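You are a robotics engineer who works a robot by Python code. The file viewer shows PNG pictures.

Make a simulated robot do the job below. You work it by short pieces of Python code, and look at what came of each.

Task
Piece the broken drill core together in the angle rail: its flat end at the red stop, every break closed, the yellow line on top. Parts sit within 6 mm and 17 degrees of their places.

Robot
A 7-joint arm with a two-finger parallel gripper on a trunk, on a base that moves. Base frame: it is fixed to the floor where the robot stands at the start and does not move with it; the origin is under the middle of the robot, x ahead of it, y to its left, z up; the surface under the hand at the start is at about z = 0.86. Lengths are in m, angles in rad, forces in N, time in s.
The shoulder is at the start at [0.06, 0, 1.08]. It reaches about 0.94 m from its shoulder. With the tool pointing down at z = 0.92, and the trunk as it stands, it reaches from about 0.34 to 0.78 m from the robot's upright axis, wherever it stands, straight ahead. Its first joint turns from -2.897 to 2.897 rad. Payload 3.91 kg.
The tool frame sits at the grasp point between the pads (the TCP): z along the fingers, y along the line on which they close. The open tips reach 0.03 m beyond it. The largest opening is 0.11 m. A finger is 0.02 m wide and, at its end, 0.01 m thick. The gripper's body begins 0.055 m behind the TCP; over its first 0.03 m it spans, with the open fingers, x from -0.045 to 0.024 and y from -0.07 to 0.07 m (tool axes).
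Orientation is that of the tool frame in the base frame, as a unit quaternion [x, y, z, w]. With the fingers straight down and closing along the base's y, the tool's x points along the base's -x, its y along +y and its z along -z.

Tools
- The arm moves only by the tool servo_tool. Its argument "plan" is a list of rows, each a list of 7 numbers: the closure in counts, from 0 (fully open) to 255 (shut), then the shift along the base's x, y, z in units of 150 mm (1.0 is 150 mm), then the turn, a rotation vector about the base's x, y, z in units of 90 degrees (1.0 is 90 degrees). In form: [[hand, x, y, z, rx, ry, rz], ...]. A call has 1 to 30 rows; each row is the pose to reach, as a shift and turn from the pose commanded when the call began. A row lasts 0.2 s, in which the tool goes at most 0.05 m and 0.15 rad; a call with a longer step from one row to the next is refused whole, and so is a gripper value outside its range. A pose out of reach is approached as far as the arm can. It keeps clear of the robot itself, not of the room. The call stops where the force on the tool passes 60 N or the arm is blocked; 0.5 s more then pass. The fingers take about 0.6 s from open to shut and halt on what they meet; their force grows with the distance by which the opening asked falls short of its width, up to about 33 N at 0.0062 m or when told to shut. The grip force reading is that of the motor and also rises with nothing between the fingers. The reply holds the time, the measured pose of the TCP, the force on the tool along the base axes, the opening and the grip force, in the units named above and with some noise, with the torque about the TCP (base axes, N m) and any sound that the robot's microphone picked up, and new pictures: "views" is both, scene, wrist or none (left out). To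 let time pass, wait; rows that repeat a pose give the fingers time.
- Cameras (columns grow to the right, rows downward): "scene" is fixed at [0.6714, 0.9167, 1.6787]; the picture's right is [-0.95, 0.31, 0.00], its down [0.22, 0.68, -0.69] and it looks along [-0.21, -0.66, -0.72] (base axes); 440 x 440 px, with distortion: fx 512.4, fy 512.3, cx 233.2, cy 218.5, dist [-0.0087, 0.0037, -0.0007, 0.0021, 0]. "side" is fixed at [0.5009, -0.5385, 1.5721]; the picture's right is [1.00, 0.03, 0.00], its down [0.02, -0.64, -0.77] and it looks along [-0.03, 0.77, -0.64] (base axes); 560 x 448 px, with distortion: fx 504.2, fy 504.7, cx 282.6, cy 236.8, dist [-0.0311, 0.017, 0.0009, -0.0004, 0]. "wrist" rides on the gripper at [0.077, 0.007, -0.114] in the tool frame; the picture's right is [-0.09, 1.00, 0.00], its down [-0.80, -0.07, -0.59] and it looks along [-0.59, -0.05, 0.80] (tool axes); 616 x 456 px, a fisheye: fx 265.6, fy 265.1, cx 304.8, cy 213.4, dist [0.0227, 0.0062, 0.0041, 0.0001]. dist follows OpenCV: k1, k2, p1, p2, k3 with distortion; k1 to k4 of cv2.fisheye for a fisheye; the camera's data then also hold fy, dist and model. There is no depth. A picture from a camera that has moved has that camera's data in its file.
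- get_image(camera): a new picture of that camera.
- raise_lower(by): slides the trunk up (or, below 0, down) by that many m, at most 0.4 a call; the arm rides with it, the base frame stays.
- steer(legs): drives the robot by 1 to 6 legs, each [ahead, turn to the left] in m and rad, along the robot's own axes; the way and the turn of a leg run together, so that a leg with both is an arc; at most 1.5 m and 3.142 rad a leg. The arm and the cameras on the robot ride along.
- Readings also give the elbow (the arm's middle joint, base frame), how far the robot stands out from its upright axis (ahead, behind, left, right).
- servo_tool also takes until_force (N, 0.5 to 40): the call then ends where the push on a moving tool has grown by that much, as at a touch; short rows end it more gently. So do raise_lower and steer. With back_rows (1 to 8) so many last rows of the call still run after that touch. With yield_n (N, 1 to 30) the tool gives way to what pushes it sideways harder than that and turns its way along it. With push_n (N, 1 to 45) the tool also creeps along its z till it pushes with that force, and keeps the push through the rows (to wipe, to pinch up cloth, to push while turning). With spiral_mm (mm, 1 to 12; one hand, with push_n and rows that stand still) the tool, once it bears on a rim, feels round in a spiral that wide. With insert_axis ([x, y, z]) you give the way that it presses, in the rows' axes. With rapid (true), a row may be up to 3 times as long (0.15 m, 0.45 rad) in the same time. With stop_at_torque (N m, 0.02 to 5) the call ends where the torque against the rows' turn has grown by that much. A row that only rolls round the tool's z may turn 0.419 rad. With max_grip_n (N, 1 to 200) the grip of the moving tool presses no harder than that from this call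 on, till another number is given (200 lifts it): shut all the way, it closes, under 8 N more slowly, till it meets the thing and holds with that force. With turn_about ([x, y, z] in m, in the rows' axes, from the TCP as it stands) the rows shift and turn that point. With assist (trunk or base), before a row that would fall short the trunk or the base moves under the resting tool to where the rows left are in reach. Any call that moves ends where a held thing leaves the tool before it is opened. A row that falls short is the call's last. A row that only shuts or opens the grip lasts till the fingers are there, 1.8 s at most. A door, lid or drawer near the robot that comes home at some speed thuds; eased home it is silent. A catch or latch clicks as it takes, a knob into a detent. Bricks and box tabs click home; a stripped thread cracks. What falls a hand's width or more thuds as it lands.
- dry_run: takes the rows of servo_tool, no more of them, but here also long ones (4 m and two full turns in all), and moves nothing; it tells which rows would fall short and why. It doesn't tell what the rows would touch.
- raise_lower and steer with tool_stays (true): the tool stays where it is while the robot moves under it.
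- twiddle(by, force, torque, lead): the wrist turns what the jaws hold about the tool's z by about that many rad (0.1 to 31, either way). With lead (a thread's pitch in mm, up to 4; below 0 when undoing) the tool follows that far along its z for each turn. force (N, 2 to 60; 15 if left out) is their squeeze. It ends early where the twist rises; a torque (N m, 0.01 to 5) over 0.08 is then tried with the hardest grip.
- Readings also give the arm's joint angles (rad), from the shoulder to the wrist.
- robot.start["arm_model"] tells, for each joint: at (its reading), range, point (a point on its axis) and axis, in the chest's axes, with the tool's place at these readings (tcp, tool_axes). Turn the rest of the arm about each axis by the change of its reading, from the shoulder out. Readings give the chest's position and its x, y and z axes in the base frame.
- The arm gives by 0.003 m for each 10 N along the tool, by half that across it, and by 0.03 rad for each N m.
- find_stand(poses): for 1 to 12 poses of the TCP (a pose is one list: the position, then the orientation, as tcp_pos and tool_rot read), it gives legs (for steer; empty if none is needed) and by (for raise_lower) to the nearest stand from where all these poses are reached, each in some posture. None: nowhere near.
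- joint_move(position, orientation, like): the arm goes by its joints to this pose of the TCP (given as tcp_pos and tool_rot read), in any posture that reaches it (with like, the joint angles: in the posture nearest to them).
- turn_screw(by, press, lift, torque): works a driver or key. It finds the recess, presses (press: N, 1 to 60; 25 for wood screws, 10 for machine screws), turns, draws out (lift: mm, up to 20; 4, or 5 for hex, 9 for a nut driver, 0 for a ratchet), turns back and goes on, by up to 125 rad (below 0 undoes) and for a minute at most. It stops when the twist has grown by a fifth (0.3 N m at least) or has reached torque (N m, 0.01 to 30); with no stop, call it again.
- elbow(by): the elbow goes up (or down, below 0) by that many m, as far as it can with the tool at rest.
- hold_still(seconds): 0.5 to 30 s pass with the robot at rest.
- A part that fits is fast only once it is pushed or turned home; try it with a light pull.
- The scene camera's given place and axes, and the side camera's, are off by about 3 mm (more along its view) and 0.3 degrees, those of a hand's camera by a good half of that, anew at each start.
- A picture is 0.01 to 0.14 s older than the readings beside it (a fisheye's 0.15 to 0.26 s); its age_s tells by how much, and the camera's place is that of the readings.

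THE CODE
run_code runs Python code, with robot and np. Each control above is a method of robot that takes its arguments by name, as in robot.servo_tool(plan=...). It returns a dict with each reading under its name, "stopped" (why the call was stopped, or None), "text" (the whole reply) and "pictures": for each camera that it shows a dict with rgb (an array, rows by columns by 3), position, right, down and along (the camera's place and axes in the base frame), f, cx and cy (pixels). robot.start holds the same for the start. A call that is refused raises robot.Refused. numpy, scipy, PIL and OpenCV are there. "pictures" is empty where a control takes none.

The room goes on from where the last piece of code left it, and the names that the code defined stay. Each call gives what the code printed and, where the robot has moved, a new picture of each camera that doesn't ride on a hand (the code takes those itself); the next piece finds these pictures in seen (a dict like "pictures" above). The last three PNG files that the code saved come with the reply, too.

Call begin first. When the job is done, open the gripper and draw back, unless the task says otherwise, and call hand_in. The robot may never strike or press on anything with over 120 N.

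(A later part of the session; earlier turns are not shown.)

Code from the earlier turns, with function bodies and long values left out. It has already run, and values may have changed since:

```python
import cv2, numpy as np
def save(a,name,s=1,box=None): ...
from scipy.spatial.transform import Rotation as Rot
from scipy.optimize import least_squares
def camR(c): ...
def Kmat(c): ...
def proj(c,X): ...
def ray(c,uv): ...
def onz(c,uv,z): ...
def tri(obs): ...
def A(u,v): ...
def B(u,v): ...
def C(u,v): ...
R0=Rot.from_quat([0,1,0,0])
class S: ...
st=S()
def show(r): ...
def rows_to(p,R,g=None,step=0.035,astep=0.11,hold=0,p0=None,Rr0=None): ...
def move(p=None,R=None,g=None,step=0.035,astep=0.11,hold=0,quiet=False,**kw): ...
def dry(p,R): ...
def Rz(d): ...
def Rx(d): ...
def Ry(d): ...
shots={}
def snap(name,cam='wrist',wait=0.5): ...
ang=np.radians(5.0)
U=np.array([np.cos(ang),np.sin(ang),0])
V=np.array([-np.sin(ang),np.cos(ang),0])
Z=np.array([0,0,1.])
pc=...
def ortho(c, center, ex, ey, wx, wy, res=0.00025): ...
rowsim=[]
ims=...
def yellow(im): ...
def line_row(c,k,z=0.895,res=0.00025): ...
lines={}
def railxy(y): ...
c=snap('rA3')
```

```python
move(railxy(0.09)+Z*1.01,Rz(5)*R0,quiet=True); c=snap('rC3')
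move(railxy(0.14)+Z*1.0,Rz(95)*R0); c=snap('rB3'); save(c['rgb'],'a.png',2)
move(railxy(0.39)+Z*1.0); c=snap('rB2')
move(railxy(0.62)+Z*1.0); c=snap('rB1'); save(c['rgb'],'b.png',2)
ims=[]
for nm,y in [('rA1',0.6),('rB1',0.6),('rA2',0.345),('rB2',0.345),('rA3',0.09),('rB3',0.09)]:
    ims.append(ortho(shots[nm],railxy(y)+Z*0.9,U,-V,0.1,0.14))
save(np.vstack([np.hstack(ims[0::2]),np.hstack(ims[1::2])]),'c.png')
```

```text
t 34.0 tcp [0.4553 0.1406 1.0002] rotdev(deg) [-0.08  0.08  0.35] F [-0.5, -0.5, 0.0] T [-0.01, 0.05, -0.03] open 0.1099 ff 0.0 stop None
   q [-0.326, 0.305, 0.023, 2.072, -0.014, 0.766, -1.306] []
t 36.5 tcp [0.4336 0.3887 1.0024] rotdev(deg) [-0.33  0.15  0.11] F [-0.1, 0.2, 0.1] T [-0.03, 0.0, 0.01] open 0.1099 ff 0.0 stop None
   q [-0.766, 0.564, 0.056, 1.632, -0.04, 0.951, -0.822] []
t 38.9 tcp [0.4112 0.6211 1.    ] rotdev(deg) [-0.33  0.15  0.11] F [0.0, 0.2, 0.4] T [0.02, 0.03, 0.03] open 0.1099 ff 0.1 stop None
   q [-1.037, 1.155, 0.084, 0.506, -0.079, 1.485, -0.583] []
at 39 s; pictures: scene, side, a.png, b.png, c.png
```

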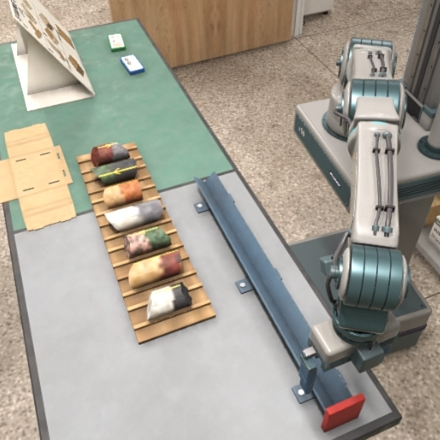

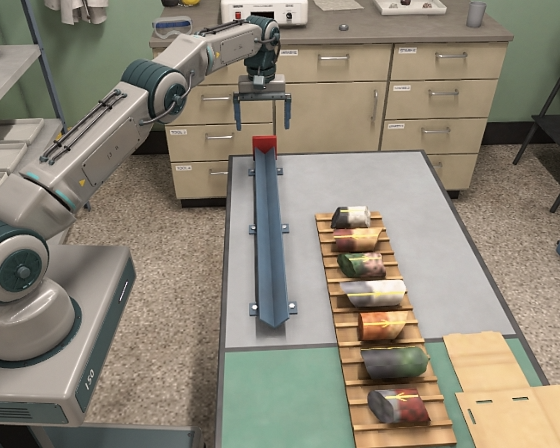

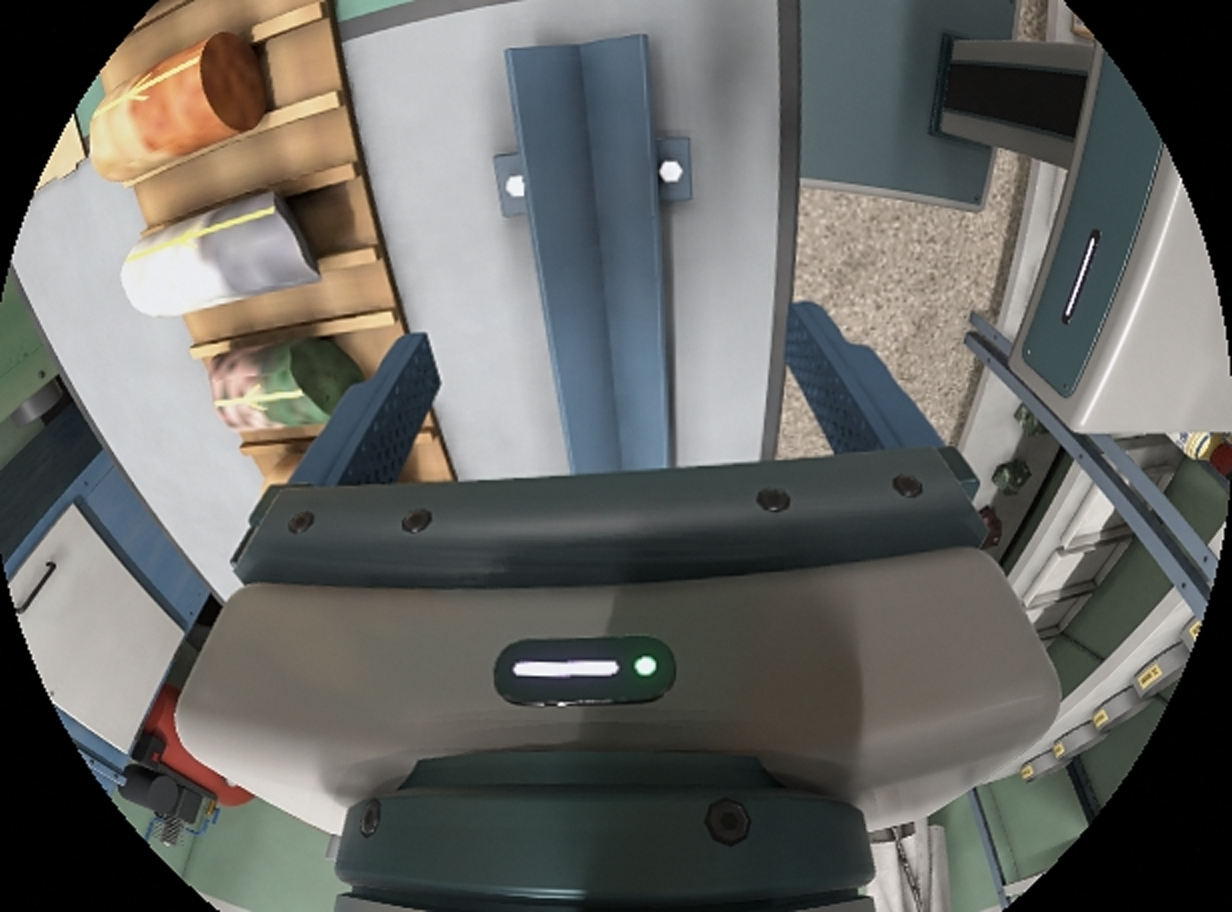

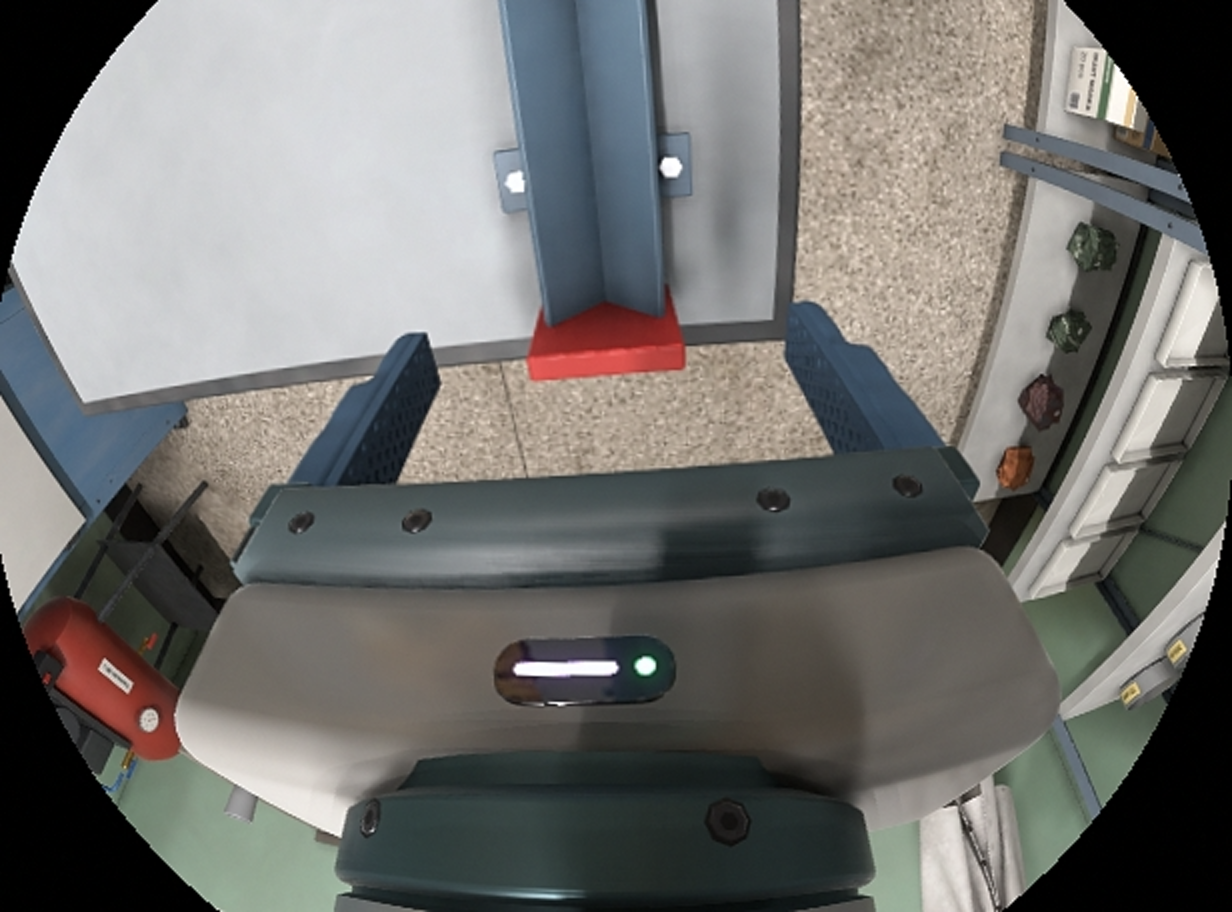

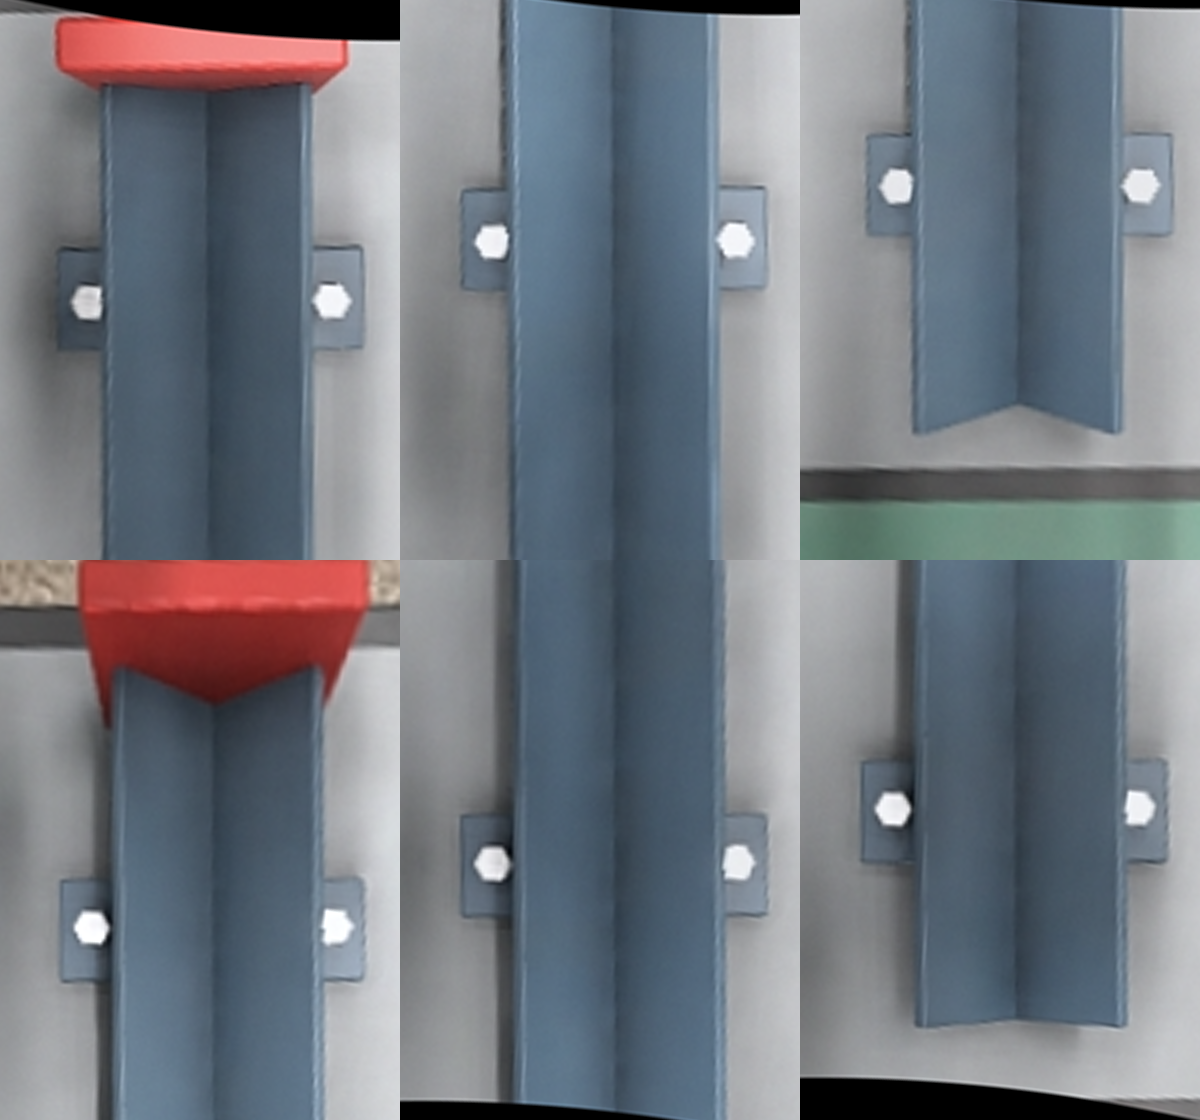

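```python
def opix(nm,y,col,row,res=0.00025):
    X=railxy(y)+Z*0.9+U*(col*res-0.05)-V*(row*res-0.07)
    return (shots[nm],proj(shots[nm],X)[0])
O=np.array([0.462,0.05,0])
def uvz(X): return np.array([(X-O)@U,(X-O)@V,X[2]])*1000
def T(name,obs):
    X,e=tri(obs); print(name,uvz(X),e); return X
T('stop V bottom',[opix('rA1',.6,207,93),opix('rB1',.6,213,705-560)])
T('stop edge L',[opix('rA1',.6,111,85),opix('rB1',.6,122,667-560)])
T('stop edge R',[opix('rA1',.6,302,84),opix('rB1',.6,313,667-560)])
T('stop top L',[opix('rA1',.6,58,68),opix('rB1',.6,82,610-560)])
T('stop top R',[opix('rA1',.6,347,65),opix('rB1',.6,368,608-560)])
T('end V bottom',[opix('rA3',.09,218,404),opix('rB3',.09,217,1019-560)])
T('end edge L',[opix('rA3',.09,120,434),opix('rB3',.09,125,1027-560)])
T('end edge R',[opix('rA3',.09,314,434),opix('rB3',.09,319,1026-560)])
for a,b,y,p,q in [('rA1','rB1',.6,(87,302,331,301),(91,368,335,367)),('rA2','rB2',.345,(92,242,335,241),(92,303,336,302)),('rA3','rB3',.09,(97,187,341,186),(93,249,337,248))]:
    T('boltL',[opix(a,y,p[0],p[1]),opix(b,y,q[0],q[1])]);T('boltR',[opix(a,y,p[2],p[3]),opix(b,y,q[2],q[3])])
# slat ends
ims=[ortho(shots[n],np.array([0.58,0.085,0.875]),U,-V,0.08,0.2,res=0.0002) for n in ('rA3','rB3','rC3')]
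save(np.hstack(ims),'a.png')
```

```text
stop V bottom [  2.7614 601.5684 863.3638] [array([2.6, 0.3]), array([2.1, 0.3])]
stop edge L [-22.129  601.6163 887.5439] [array([2.5, 0.2]), array([2. , 0.4])]
stop edge R [ 28.5589 602.0693 886.1272] [array([2.5, 0.3]), array([2.1, 0.1])]
stop top L [-30.2111 602.8484 914.3153] [array([3.4, 0.2]), array([2.7, 0.7])]
stop top R [ 37.2091 604.004  912.0944] [array([3. , 0.5]), array([2.4, 0.1])]
end V bottom [  5.2161  -9.0725 843.6216] [array([1.7, 0.3]), array([1.9, 0.3])]
end edge L [-22.1509  -8.9416 871.0089] [array([1.8, 0.3]), array([2.1, 0.4])]
end edge R [ 32.788   -8.6316 871.9649] [array([1.8, 0.4]), array([2. , 0.1])]
boltL [-34.4659 538.313  850.0886] [array([2.4, 0.2]), array([2.4, 0.4])]
boltR [ 40.7785 538.5248 849.9858] [array([2.5, 0.4]), array([2.4, 0.1])]
boltL [-34.5449 298.1608 840.0855] [array([1.5, 0.2]), array([1.5, 0.4])]
boltR [ 43.2668 298.4287 840.5363] [array([1.5, 0.4]), array([1.5, 0.2])]
boltL [-34.7898  58.9171 833.406 ] [array([1.7, 0.2]), array([1.6, 0.4])]
boltR [ 45.3966  59.2561 832.1408] [array([1.6, 0.3]), array([1.5, 0.1])]
at 39 s; pictures: a.png
```

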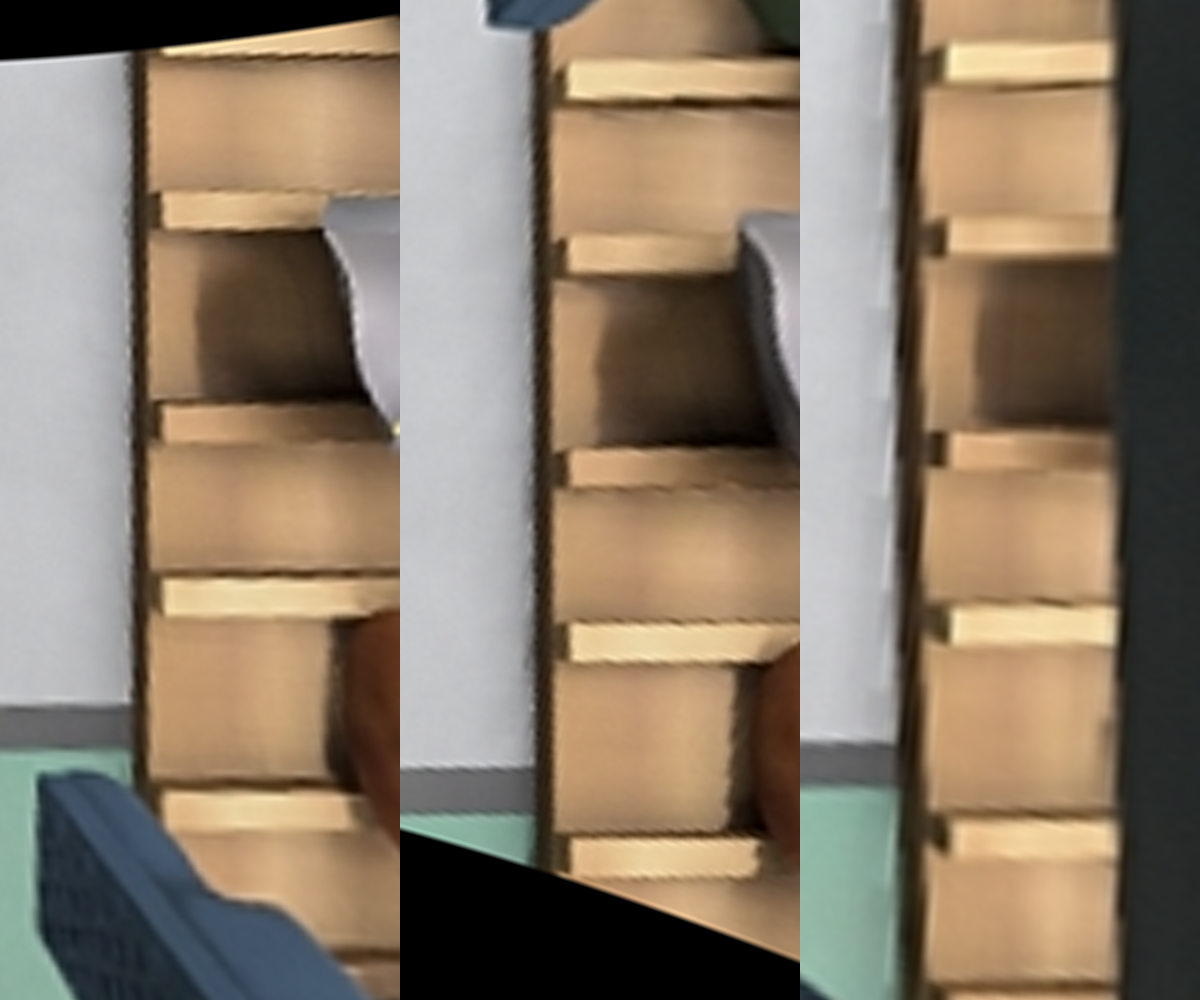

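```python
move(railxy(0.40)+Z*1.06,quiet=True)
cal=[]
poses=[(railxy(0.38)+Z*1.12,Rz(95)*R0),
 (railxy(0.33)+Z*0.965,Rz(95)*R0),
 (railxy(0.30)+Z*1.02,Rz(95)*Ry(-25)*R0),
 (railxy(0.33)+Z*1.03,Rz(95)*Ry(25)*R0),
 (railxy(0.33)+Z*1.02+U*0.03,Rz(50)*Rx(20)*R0),
 (railxy(0.345)+Z*0.98+U*0.03,Rz(5)*R0),
 (railxy(0.345)+Z*1.12+U*0.03,Rz(5)*R0),
 (railxy(0.33)+Z*1.02+U*0.03,Rz(5)*Rx(25)*R0),
 (railxy(0.36)+Z*1.02+U*0.03,Rz(5)*Rx(-25)*R0),
 (railxy(0.345)+Z*1.02+U*0.02,Rz(5)*Ry(25)*R0),
 (railxy(0.33)+Z*1.02+U*0.02,Rz(-40)*R0),
 (railxy(0.33)+Z*0.97,Rz(-85)*R0),
 (railxy(0.30)+Z*1.12,Rz(-85)*R0)]
for i,(p,R) in enumerate(poses):
    d=dry(p,R)
    if 'every row' not in d: print(i,d); continue
    r=move(p,R,quiet=True); c=snap('cal%d'%i,wait=0.6); cal.append('cal%d'%i)
    print(i,c['tcp']-p,r['stopped'])
ims=[cv2.resize(shots[n]['rgb'],None,fx=.5,fy=.5,interpolation=cv2.INTER_AREA) for n in cal]
while len(ims)%4: ims.append(ims[0]*0)
save(np.vstack([np.hstack(ims[i:i+4]) for i in range(0,len(ims),4)]),'a.png')
```

```text
0 [-0.      0.0011 -0.0005] None
1 [ 0.0008  0.0014 -0.0025] None
2 [-0.0003  0.0007  0.0001] None
3 [ 0.0005  0.0007 -0.0008] None
4 [ 0.0016  0.0012 -0.0008] None
5 [ 0.0002  0.0003 -0.0003] None
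6 [ 0.0001  0.0016 -0.0007] None
7 [0.0016 0.0004 0.0003] None
8 [ 0.0014  0.0014 -0.001 ] None
9 [ 0.0011 -0.0007 -0.0006] None
10 [ 0.0021  0.0016 -0.0005] None
11 [0.0009 0.0026 0.0002] None
12 [ 0.0002  0.0015 -0.0006] None
at 72 s; pictures: scene, side, a.png
```

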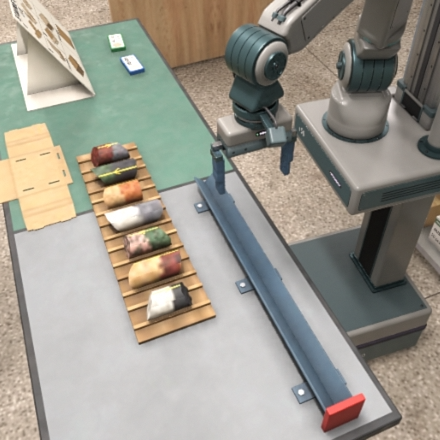

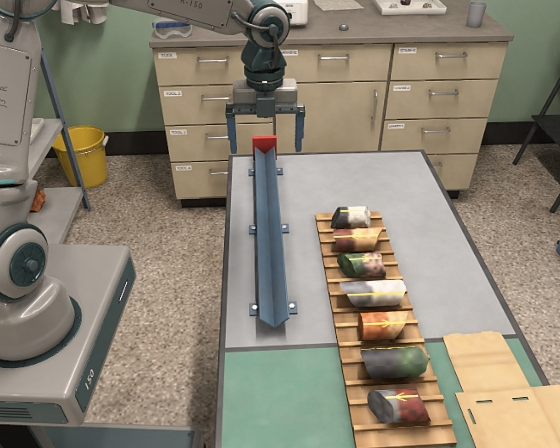

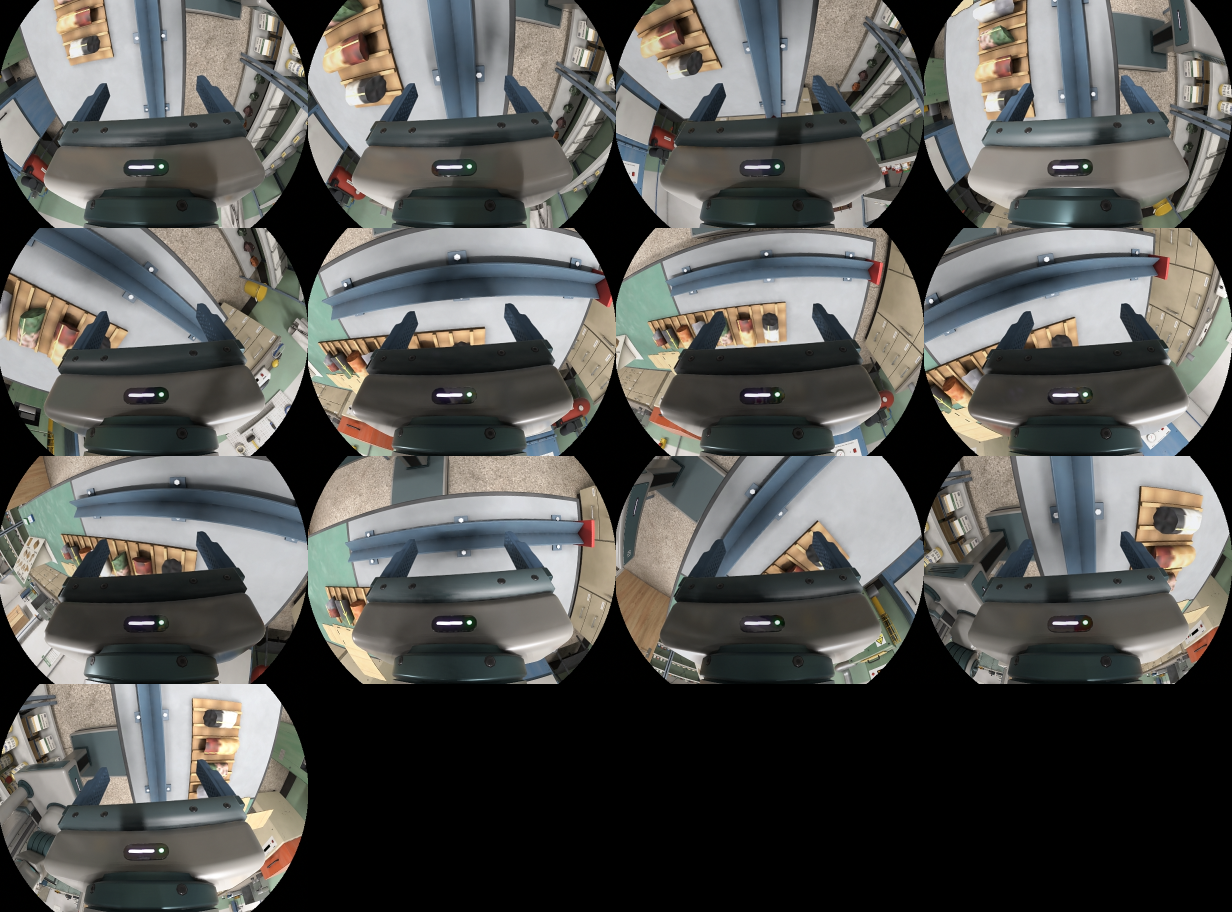

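```python
def W(u,v,z): return O+U*u/1000+V*v/1000+Z*z/1000
bolts0=[W(u,v,866) for v in (59,298.5,538.5) for u in (-31,38.5)]
names=['rA1','rA2','rA3','rB1','rB2','rB3','rC3']+cal
obs=[];tiles=[]
for n in names:
    c=shots[n]
    for b,X in enumerate(bolts0):
        uv=proj(c,X)[0]
        if not(10<uv[0]<606 and 6<uv[1]<225): continue
        if np.linalg.norm(X-c['position'])>0.42: continue
        res=0.0004
        im=ortho(c,X,U,-V,0.036,0.036,res=res)[:90,:90]
        g=im.astype(float).min(2)
        # blob: bright spot with dark surround
        dog=cv2.GaussianBlur(g,(0,0),5)-cv2.GaussianBlur(g,(0,0),12)
        sub=dog[22:68,22:68]; iy,ix=np.unravel_index(sub.argmax(),sub.shape); iy+=22; ix+=22
        pk=cv2.GaussianBlur(g,(0,0),2)[iy,ix]
        yy,xx=np.mgrid[:90,:90]; m=(g>pk*0.8)&(np.hypot(xx-ix,yy-iy)<17)
        nlab,lab=cv2.connectedComponents(m.astype(np.uint8)); m=lab==lab[iy,ix]
        cx,cy=xx[m].mean(),yy[m].mean(); area=m.sum()*res*res*1e6
        Xb=X+U*(cx*res-0.018)-V*(cy*res-0.018)
        t=im.copy(); cv2.circle(t,(int(round(cx)),int(round(cy))),2,(255,0,0),-1); cv2.putText(t,str(len(obs)),(1,12),0,0.4,(255,0,0)); cv2.putText(t,'%d'%area,(1,86),0,0.4,(0,120,0))
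        tiles.append(t); obs.append((n,b,proj(c,Xb)[0],area,pk))
while len(tiles)%12: tiles.append(tiles[0]*0)
save(np.vstack([np.hstack(tiles[i:i+12]) for i in range(0,len(tiles),12)]),'a.png')
for n in ['rA1','rB1','cal5']:
    c=shots[n]; R=Rot.from_quat(c['rot']); print(R.inv().apply(c['position']-c['tcp']))
```

```text
[ 0.0765  0.0071 -0.1137]
[ 0.0766  0.0061 -0.1131]
[ 0.0773  0.0064 -0.115 ]
at 72 s; pictures: a.png
```

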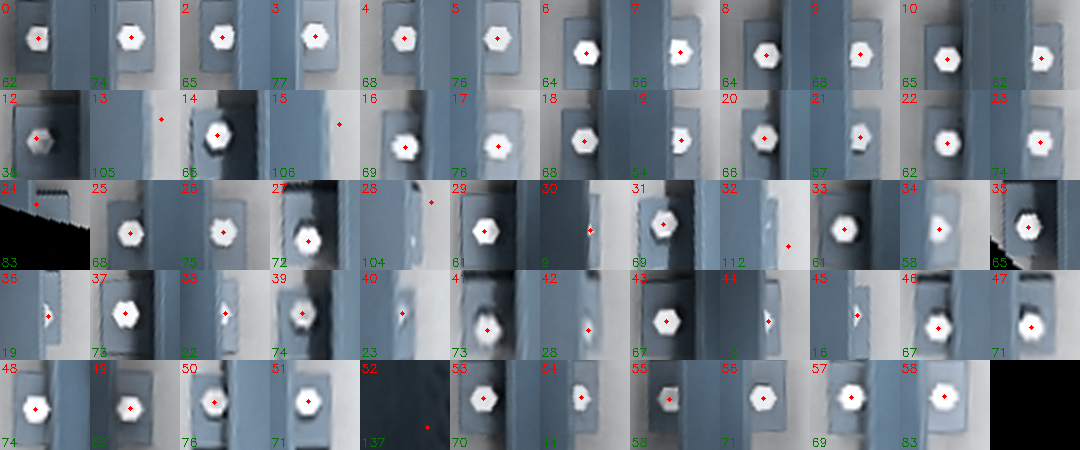

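```python
bad={7,9,11,12,13,15,19,21,24,28,30,32,34,36,38,40,42,44,45,52,54,55,0}
good=[o for i,o in enumerate(obs) if i not in bad]
def corr(c,x):
    # x: translation (mm) and rotation (deg) in camera axes
    Rc=camR(c); d=dict(c)
    d['position']=c['position']+np.array(x[:3])@Rc/1000
    Rn=Rot.from_rotvec(np.radians(x[3:6])).as_matrix().T@Rc
    d['right'],d['down'],d['along']=Rn
    return d
def resid(x):
    B_=np.array(bolts0)+x[6:].reshape(6,3)/1000
    r=[proj(corr(shots[n],x[:6]),B_[b])[0]-uv for n,b,uv,a,pk in good]
    return np.r_[np.concatenate(r)/0.6,x[:3]/2.0,x[3:6]/0.25,(x[8::3]-x[8::3].mean())/0.3]
sol=least_squares(resid,np.zeros(24),loss='soft_l1'); xc=sol.x[:6]
print('corr',xc); cov=np.linalg.inv(sol.jac.T@sol.jac); print('sd',np.sqrt(np.diag(cov))[:9])
print('rms px',np.sqrt(np.mean((resid(sol.x)[:2*len(good)]*.6)**2)))
B_=np.array(bolts0)+sol.x[6:].reshape(6,3)/1000
for X in B_: print(uvz(X))
print(np.round(resid(sol.x)[:2*len(good)].reshape(-1,2)*.6,1).tolist())
c=shots['rA1']; print('in tool',Rot.from_quat(c['rot']).inv().apply(xc[:3]@camR(c)))
def TC(name,obs):
    X,e=tri([(corr(c,xc),uv) for c,uv in obs]); print(name,uvz(X),e); return X
TC('stop V bottom',[opix('rA1',.6,207,93),opix('rB1',.6,213,705-560)])
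TC('stop edge L',[opix('rA1',.6,111,85),opix('rB1',.6,122,667-560)])
TC('stop edge R',[opix('rA1',.6,302,84),opix('rB1',.6,313,667-560)])
TC('stop top L',[opix('rA1',.6,58,68),opix('rB1',.6,82,610-560)])
TC('stop top R',[opix('rA1',.6,347,65),opix('rB1',.6,368,608-560)])
TC('end V bottom',[opix('rA3',.09,218,404),opix('rB3',.09,217,1019-560)])
TC('end edge L',[opix('rA3',.09,120,434),opix('rB3',.09,125,1027-560)])
TC('end edge R',[opix('rA3',.09,314,434),opix('rB3',.09,319,1026-560)])
```

```text
corr [ 1.2514  2.8112  1.6838 -0.0601  0.045  -0.043 ]
sd [0.6212 0.7767 0.6854 0.1402 0.1069 0.0873 0.4182 0.6716 0.7791]
rms px 0.6053420751397895
[-30.3214  57.6943 868.2364]
[ 40.2213  58.3581 868.2516]
[-31.4036 298.1989 868.3421]
[ 39.0175 298.4671 868.2492]
[-32.0629 538.5177 868.1768]
[ 37.8716 538.3656 868.257 ]
[[0.3, -0.0], [-0.7, 0.4], [-0.3, 0.4], [-0.3, 0.6], [-0.0, -0.0], [0.6, -0.3], [0.1, 0.5], [-0.8, 1.2], [0.5, -0.3], [-0.4, 0.6], [-0.3, 0.6], [-1.1, -0.8], [-1.0, -1.6], [0.2, -0.2], [-0.3, -0.2], [0.7, -0.4], [0.3, -0.5], [1.0, -0.5], [1.3, 0.3], [0.2, 0.4], [0.3, 0.3], [-1.9, 0.8], [-1.4, 0.1], [0.1, 0.4], [0.4, 0.0], [0.6, -0.4], [-0.2, -0.4], [0.0, 0.0], [0.0, -0.4], [0.0, -0.5], [0.1, -0.1], [-0.0, -0.4], [0.0, 1.7], [0.8, -0.2], [-0.1, -0.0], [0.0, -0.1]]
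in tool [-3.3593  0.9597 -0.3138]
stop V bottom [  2.5684 596.6745 883.1823] [array([0.5, 0. ]), array([0.4, 0. ])]
stop edge L [-20.4218 596.739  905.2026] [array([0.2, 0. ]), array([0.2, 0. ])]
stop edge R [ 26.3447 597.1435 904.3482] [array([ 0.3, -0. ]), array([ 0.2, -0. ])]
stop top L [-27.9486 597.9577 929.5699] [array([0.9, 0.1]), array([0.7, 0.2])]
stop top R [ 34.3156 598.9483 928.2872] [array([0.5, 0. ]), array([ 0.3, -0. ])]
end V bottom [  4.872   -3.6544 870.8474] [array([-0.2, -0.1]), array([-0.2, -0.1])]
end edge L [-19.7658  -3.5582 895.626 ] [array([-0.2, -0.1]), array([-0.3, -0.1])]
end edge R [ 29.7574  -3.2907 895.9813] [array([-0.3, -0.2]), array([-0.4, -0.1])]
at 72 s; pictures: none, as the robot has not moved
```

```python
for n in list(shots): 
    if not shots[n].get('corr'): shots[n]=corr(shots[n],xc); shots[n]['corr']=True
def snap(name,cam='wrist',wait=0.5):
    if wait: st.last=robot.hold_still(seconds=wait)
    c=robot.get_image(camera=cam)['pictures'][cam]
    if cam=='wrist': c=corr(c,xc); c['corr']=True
    c['tcp']=np.array(st.last['tcp_pos']); c['rot']=np.array(st.last['tool_rot']); shots[name]=c
    return c
# re-base axes on the rail
ang=np.radians(5.245)
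O=W(5.2,-1.7,0)
U=np.array([np.cos(ang),np.sin(ang),0]); V=np.array([-np.sin(ang),np.cos(ang),0])
print('O',O,[uvz(X) for X in B_])
def edges(c,k,z=0.894,res=0.0002):
    im=ortho(c,(pc[k][0],pc[k][1],z),U,-V,0.04,0.07,res=res).astype(float)
    g=np.abs(np.diff(cv2.GaussianBlur(im,(0,0),1.2),axis=0)).sum(2); pr=np.median(g,axis=1)
    return pr
import itertools
tiles=[]
for k in range(1,8):
    im=ortho(shots['top%d'%k],(pc[k][0],pc[k][1],0.894),U,-V,0.15,0.07).copy()
    pr=edges(shots['top%d'%k],k)
    from scipy.signal import find_peaks
    pk,_=find_peaks(pr,height=6)
    print(k,uvz(np.array([pc[k][0],pc[k][1],0])),[(round(35-(i+.5)*0.2,1),int(pr[i])) for i in pk])
```

```text
O [0.4673 0.0488 0.    ] [array([-35.2671,  59.5456, 868.2364]), array([ 35.2778,  59.9078, 868.2516]), array([-35.3209, 300.0527, 868.3421]), array([ 35.1007, 300.0197, 868.2492]), array([-34.9526, 540.3721, 868.1768]), array([ 34.9807, 539.9209, 868.257 ])]
1 [182.2739 292.5025   0.    ] [(np.float64(23.7), 34), (np.float64(17.5), 7), (np.float64(-5.1), 7), (np.float64(-6.7), 16), (np.float64(-9.7), 15), (np.float64(-11.3), 6), (np.float64(-24.3), 34)]
2 [180.3958 216.255    0.    ] [(np.float64(21.9), 15), (np.float64(15.1), 6), (np.float64(-15.3), 18), (np.float64(-18.1), 18), (np.float64(-21.5), 7), (np.float64(-26.1), 30)]
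3 [179.7027 138.6936   0.    ] [(np.float64(22.1), 19), (np.float64(21.5), 18), (np.float64(20.3), 10), (np.float64(18.3), 6), (np.float64(15.5), 13), (np.float64(-8.5), 44), (np.float64(-11.7), 36), (np.float64(-20.9), 10), (np.float64(-22.3), 7), (np.float64(-23.9), 7), (np.float64(-25.7), 9)]
4 [188.9128  59.6205   0.    ] [(np.float64(23.1), 14), (np.float64(22.3), 23), (np.float64(16.3), 6), (np.float64(-19.3), 13), (np.float64(-21.5), 17), (np.float64(-25.1), 40)]
5 [184.3259 -18.7884   0.    ] [(np.float64(23.3), 17), (np.float64(21.9), 8), (np.float64(20.5), 6), (np.float64(-13.1), 30), (np.float64(-15.9), 33), (np.float64(-19.1), 9), (np.float64(-24.3), 21)]
6 [190.5668 -97.3881   0.    ] [(np.float64(24.5), 37), (np.float64(22.7), 7), (np.float64(19.5), 56), (np.float64(17.1), 64), (np.float64(15.9), 11), (np.float64(-18.3), 6), (np.float64(-23.1), 13)]
7 [ 178.3477 -175.7994    0.    ] [(np.float64(26.1), 20), (np.float64(24.5), 6), (np.float64(3.1), 36), (np.float64(-0.5), 27)]
at 72 s; pictures: none, as the robot has not moved
```

```python
RC=23.7; ZC=894
pv={1:292.2,2:214.2,3:136.8,4:58.4,5:-19.3,6:-96.7,7:-173.5}
pu={1:182,2:180,3:180,4:189,5:184,6:190,7:178}
def unwrap(c,uc,vc,zc,phis,us,r=RC):
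    pp,uu=np.meshgrid(np.radians(phis),us,indexing='ij')
    X=O+np.outer(uu.ravel(),U)/1000+np.outer(vc+r*np.sin(pp.ravel()),V)/1000+np.outer(zc+r*np.cos(pp.ravel()),Z)/1000
    N=np.outer(np.sin(pp.ravel()),V)+np.outer(np.cos(pp.ravel()),Z)
    d=c['position']-X; d/=np.linalg.norm(d,axis=1)[:,None]
    uv=proj(c,X).astype(np.float32).reshape(pp.shape+(2,))
    return cv2.remap(c['rgb'],uv[...,0],uv[...,1],cv2.INTER_CUBIC),(d*N).sum(1).reshape(pp.shape)
roll={}
for k in range(1,8):
    out=[]
    for j in range(max(1,k-1),min(7,k+1)+1):
        ph=np.arange(-80,80,0.5); im,cs=unwrap(shots['top%d'%j],pu[k],pv[k],ZC,ph,np.arange(pu[k]-22,pu[k]+22,0.5))
        y=yellow(im); y=y-cv2.GaussianBlur(y,(1,0),sigmaX=0.01,sigmaY=14); pr=np.median(y,axis=1); pr[cs.mean(1)<0.35]=0
        i=pr.argmax(); lo=max(0,i-14); w_=np.clip(pr[lo:i+15]-0.4*pr[i],0,None)
        out.append((j,round((ph[lo:i+15]*w_).sum()/w_.sum(),1),int(pr[i]),round(cs.mean(1)[i],2)))
    print(k,[tuple(float(x) for x in o) for o in out])
    roll[k]=[o[1] for o in out if o[0]==k][0]
order=[5,2,7,4,1,6,3]; sgn={5:1,2:-1,7:-1,4:1,1:-1,6:1,3:1}
tiles=[]
for k in order:
    rel=np.arange(-130,130,0.8); us=pu[k]+sgn[k]*np.arange(-70,70,1/3)
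    best=None
    for j in range(max(1,k-1),min(7,k+1)+1):
        im,cs=unwrap(shots['top%d'%j],pu[k],pv[k],ZC,roll[k]+sgn[k]*rel,us)
        if j==k: cs=cs+0.3*(cs>0.3)
        if best is None: best=im.copy(); bc=cs
        else: m=cs>bc; best[m]=im[m]; bc=np.maximum(cs,bc)
    best[bc<0.1]=0
    for t in range(-60,70,10): cv2.line(best,((t+70)*3,0),((t+70)*3,12 if t else 25),(255,255,255),1)
    cv2.putText(best,str(k),(5,40),0,1,(255,255,255),2); tiles.append(best)
save(np.hstack(tiles[:4]),'a.png'); save(np.hstack(tiles[3:]),'b.png')
```

```text
1 [(1.0, -14.5, 60.0, 0.91), (2.0, -16.5, 29.0, 0.97)]
2 [(1.0, -27.0, 22.0, 0.56), (2.0, -30.5, 52.0, 0.77), (3.0, -32.7, 12.0, 0.94)]
3 [(2.0, -15.4, 46.0, 0.71), (3.0, -14.7, 50.0, 0.93), (4.0, -18.2, 11.0, 0.99)]
4 [(3.0, -35.9, 20.0, 0.38), (4.0, -44.8, 52.0, 0.59), (5.0, -46.2, 53.0, 0.86)]
5 [(4.0, -29.3, 31.0, 0.51), (5.0, -29.5, 31.0, 0.78), (6.0, -31.8, 11.0, 0.95)]
6 [(5.0, 46.3, 70.0, 0.89), (6.0, 45.6, 49.0, 0.66), (7.0, 42.6, 6.0, 0.36)]
7 [(6.0, -0.9, 63.0, 0.89), (7.0, 0.3, 43.0, 0.99)]
at 72 s; pictures: a.png, b.png
```

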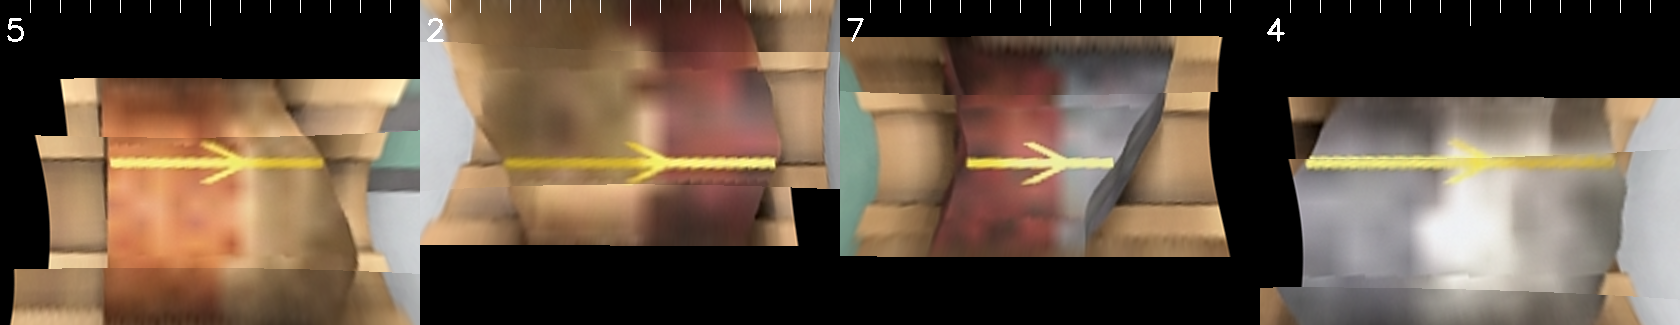

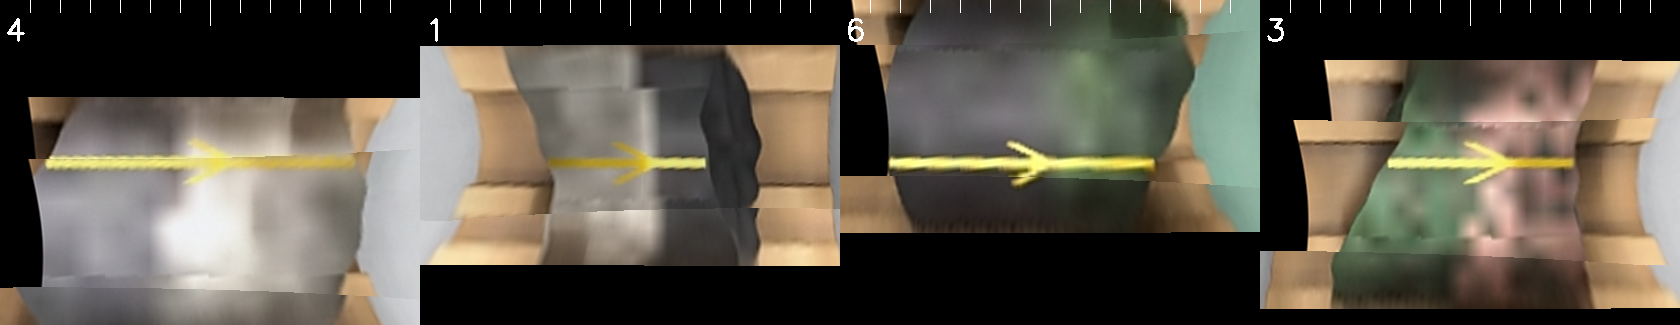

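```python
c=shots['rA1']; R=Rot.from_quat(c['rot']); M=R.as_matrix()
im=ortho(c,c['tcp']+M[:,0]*0.01-M[:,2]*0.01,M[:,1],M[:,2],0.2,0.1,res=0.0002).copy()
for t in range(-100,101,10): cv2.line(im,((t+100)*5,0),((t+100)*5,500),(255,255,0) if t else (255,0,0),1)
for t in range(-60,41,10): cv2.line(im,(0,(t+60)*5),(1000,(t+60)*5),(255,255,0) if t else (255,0,0),1)
save(im,'a.png')
c=seen['side']; R=Rot.from_quat(st.last['tool_rot']); M=R.as_matrix()
im=ortho(c,np.array(st.last['tcp_pos'])-M[:,2]*0.06,M[:,1],M[:,2],0.22,0.22,res=0.00025).copy()
for t in range(-100,101,20): cv2.line(im,((t+110)*4,0),((t+110)*4,880),(255,255,0) if t else (255,0,0),1)
for t in range(-160,41,20): cv2.line(im,(0,(t+170)*4),(880,(t+170)*4),(255,255,0) if t else (255,0,0),1)
save(im,'b.png')
```

```text
at 72 s; pictures: a.png, b.png
```

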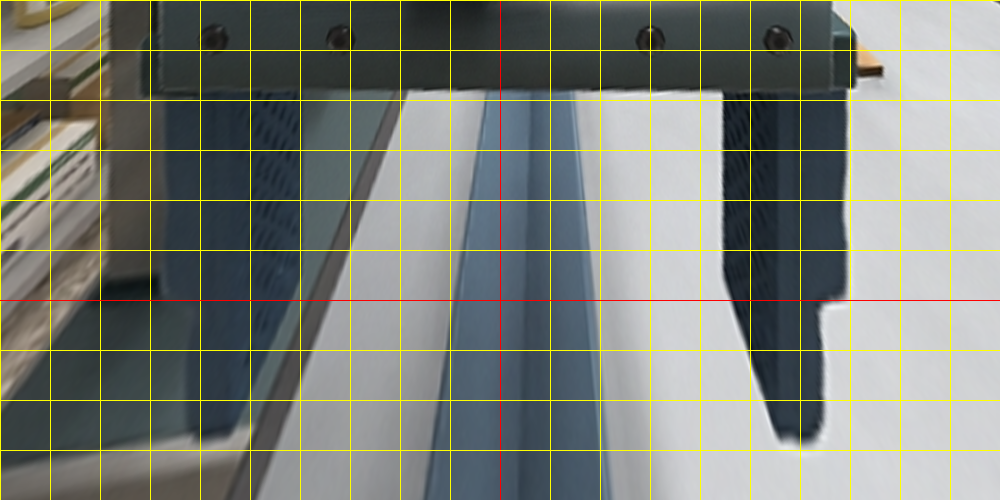

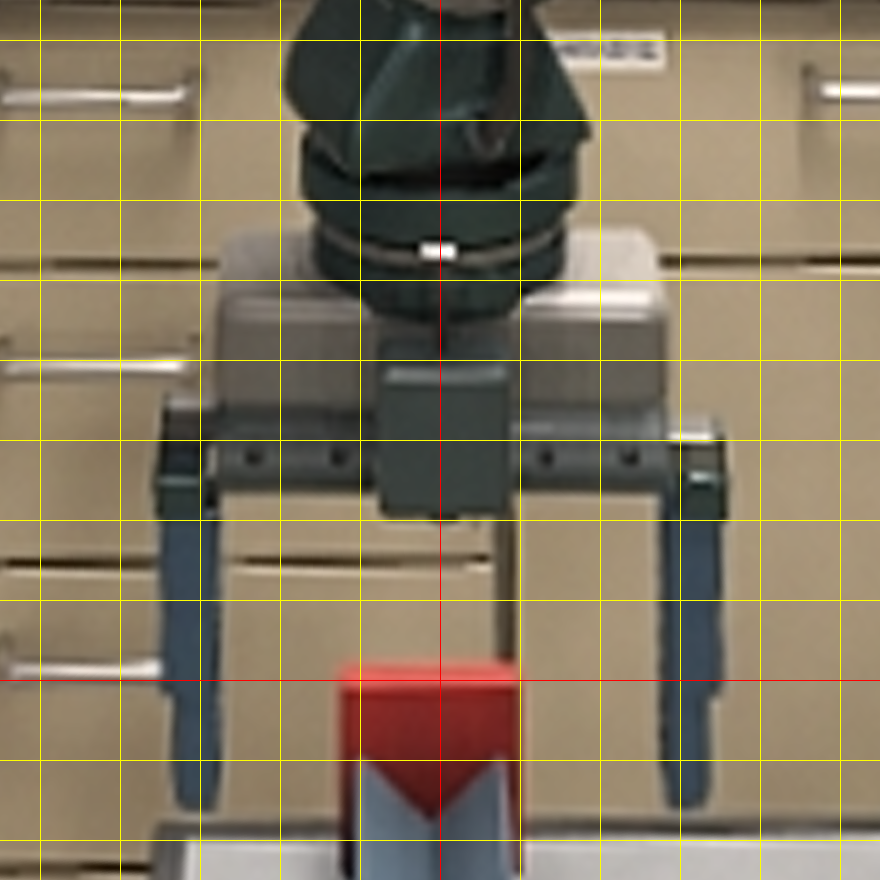

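```python
A0=np.degrees(ang)
def Rt(yaw,tilt,axis):
    # tool down with yaw, then turned about 'axis' by tilt deg
    return Rot.from_rotvec(axis*np.radians(tilt))*Rz(A0+yaw)*R0
def Rtray(t): return Rt(0,-t,U)     # t>0: hand leans toward +V
H=0.0245
def tcp_for(cen,R,back=0): return cen-R.as_matrix()[:,2]*(H+back)
def cnt(mm): return int(round(255*(1-mm/110)))
def readings(n=3):
    ps=[];Fs=[];qs=[];Ts=[]
    for i in range(n):
        r=robot.hold_still(seconds=0.5); ps.append(r['tcp_pos']); Fs.append(r['mean force']); qs.append(r['tool_rot']); Ts.append(r['wrist_torque']); st.last=r
    st.T=np.mean(Ts,0)
    return np.array(ps),np.array(Fs),Rot.from_quat(qs)
move(W(150,100,1050),Rtray(0),g=cnt(57),quiet=True)
R=Rtray(-15); cen=W(183,pv[5],ZC)
print(R.as_matrix()[:,2]@V)
move(tcp_for(cen,R,0.055),R)
ps,Fs,qs=readings(6); print((ps-st.p)*1000,Fs,np.degrees((qs*st.R.inv()).as_rotvec()))
c=snap('x'); save(c['rgb'],'a.png',2)
```

```text
0.2588190451025208
t 77.1 tcp [0.6533 0.026  0.9689] rotdev(deg) [ 0.3   0.02 -0.04] F [-0.2, -0.2, -0.1] T [0.01, 0.01, -0.04] open 0.0569 ff 0.1 stop None
   q [-0.119, 0.771, -0.265, 1.41, 0.511, 1.086, -0.436] []
[[ 0.2926  0.2206 -2.0911]
 [ 0.1926  0.3206 -1.9911]
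 [ 0.2926  0.2206 -1.9911]
 [ 0.1926  0.2206 -2.0911]
 [ 0.1926  0.2206 -1.9911]
 [ 0.1926  0.2206 -2.0911]] [[ 0.38  0.09  0.07]
 [ 0.01  0.29  0.38]
 [-0.21  0.25  0.11]
 [ 0.14  0.21  0.72]
 [-0.39  0.13  0.16]
 [-0.09  0.05 -0.29]] [[ 0.1885  0.0172 -0.0399]
 [ 0.1885  0.0172 -0.0399]
 [ 0.1885  0.0172 -0.0399]
 [ 0.1885  0.0172 -0.0399]
 [ 0.1885  0.0172 -0.0399]
 [ 0.1885  0.0172 -0.0399]]
at 81 s; pictures: scene, side, a.png
```

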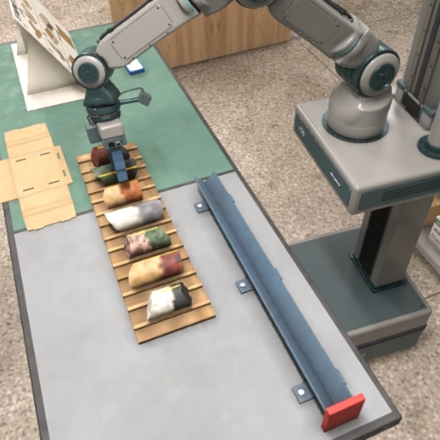

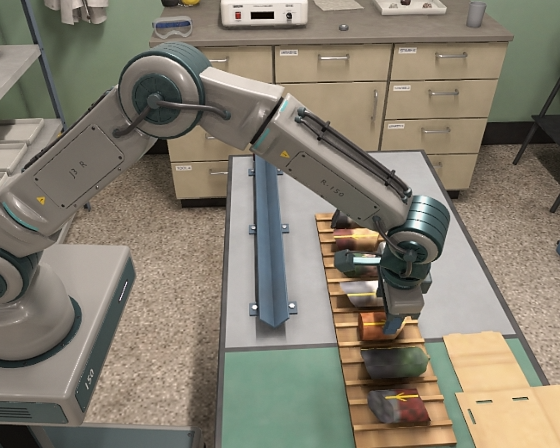

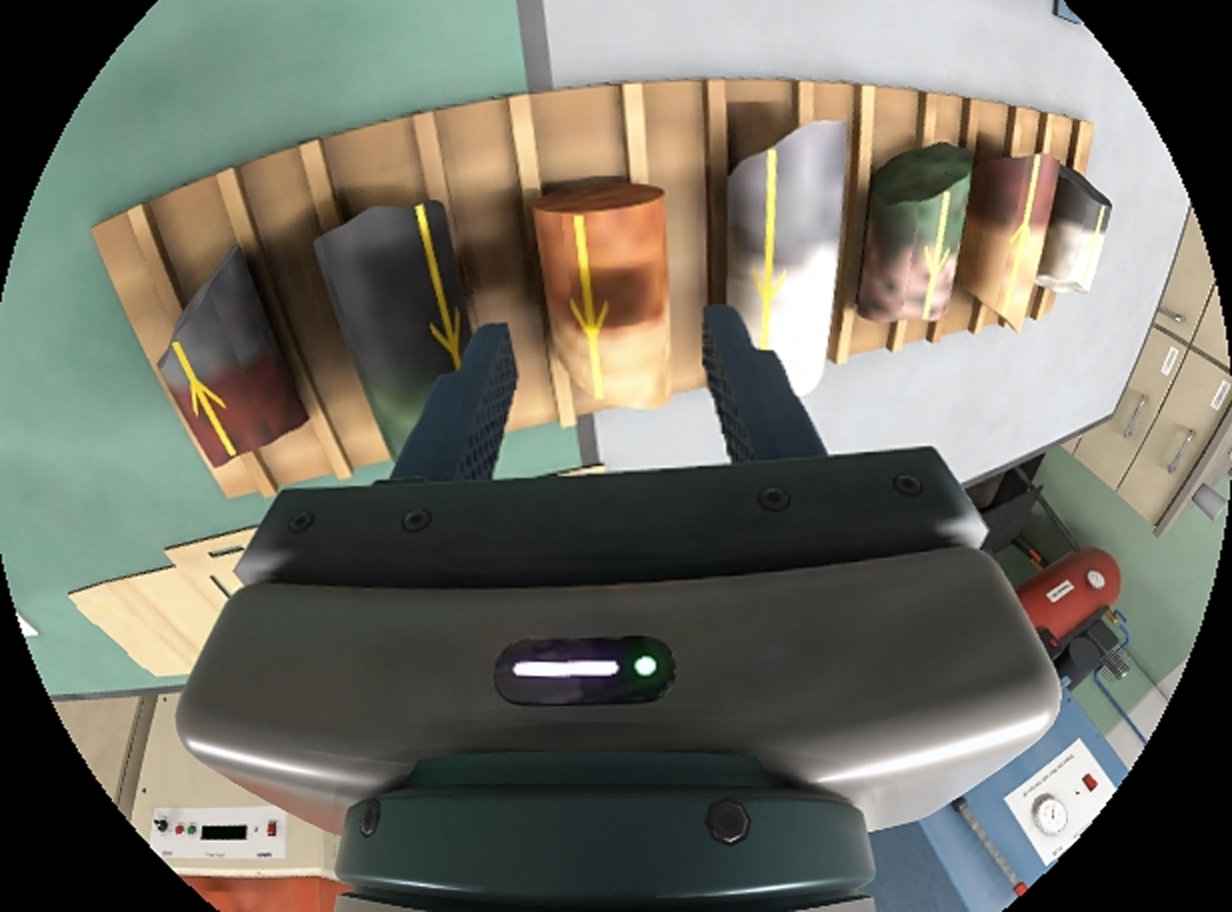

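```python
def uncorr_pos(c): return c['position']-xc[:3]@camR(c)/1000
mt=[];mr=[]
for n,c in shots.items():
    R=Rot.from_quat(c['rot']); mt.append(R.inv().apply(c['position']-c['tcp'])); mr.append(R.inv()*Rot.from_matrix(camR(c).T))
mt=np.array(mt); print(mt.mean(0),mt.std(0)); MT=mt.mean(0); MR=Rot.concatenate(mr).mean(); print(np.degrees(np.array([(m*MR.inv()).as_rotvec() for m in mr]).std(0)))
def tool_from_cam(c):
    R=Rot.from_matrix(camR(c).T)*MR.inv(); return c['position']-R.apply(MT),R
e1=[];e2=[]
for n,(p,R) in zip(cal,poses):
    c=shots[n]; pc_,Rc_=tool_from_cam(c); e1.append(c['tcp']-p); e2.append(pc_-p)
    print(n,(c['tcp']-p)*1000,(pc_-p)*1000,np.degrees((Rc_*R.inv()).as_rotvec()))
print(np.mean(e1,0)*1000,np.std(e1,0)*1000,np.mean(e2,0)*1000,np.std(e2,0)*1000)
print((tool_from_cam(shots['x'])[0]-st.p)*1000)
```

```text
[ 0.0737  0.0077 -0.1143] [0.0007 0.0008 0.001 ]
[0.0596 0.095  0.053 ]
cal0 [-0.0287  1.1    -0.5   ] [0.2946 0.1641 0.4981] [-0.2281 -0.0214  0.0807]
cal1 [ 0.7968  1.4    -2.5   ] [-0.7696  1.0779 -0.925 ] [-0.1708  0.0144  0.1689]
cal2 [-0.3278  0.7     0.1   ] [-0.8675  1.3757  1.6103] [ 0.0417 -0.2212 -0.0328]
cal3 [ 0.4968  0.7    -0.8   ] [ 0.6614  2.3309 -1.0568] [ 0.0423  0.0751 -0.0654]
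cal4 [ 1.611   1.1853 -0.8   ] [ 1.9997  0.8258 -0.1718] [-0.1052 -0.2249  0.0917]
cal5 [ 0.2233  0.2853 -0.3   ] [ 0.0169 -0.0978  0.756 ] [ 0.0653 -0.0378 -0.0175]
cal6 [ 0.1233  1.5853 -0.7   ] [ 0.4635  0.8971 -1.1156] [0.0437 0.0894 0.0107]
cal7 [1.611  0.3853 0.3   ] [ 0.3295  1.8261 -0.5925] [ 0.0027 -0.0498 -0.3095]
cal8 [ 1.4356  1.3853 -1.    ] [ 1.487   0.6449 -0.6291] [ 0.0497  0.1529 -0.0515]
cal9 [ 1.0853 -0.7431 -0.6   ] [ 1.9355  0.9449 -0.475 ] [ 0.1524 -0.0109 -0.1454]
cal10 [ 2.0729  1.5569 -0.5   ] [0.4574 2.0112 0.6498] [-0.0181  0.0758  0.058 ]
cal11 [0.8968 2.6    0.2   ] [ 0.4884  2.0111 -0.0149] [0.015  0.248  0.2035]
cal12 [ 0.1722  1.5    -0.6   ] [ 1.9424  1.1934 -0.4705] [0.0563 0.2491 0.1898]
[ 0.7822  1.0493 -0.5923] [0.7159 0.7791 0.6742] [ 0.6492  1.1696 -0.149 ] [0.9153 0.7007 0.7838]
[-0.3917 -0.5572 -2.4988]
at 81 s; pictures: none, as the robot has not moved
```

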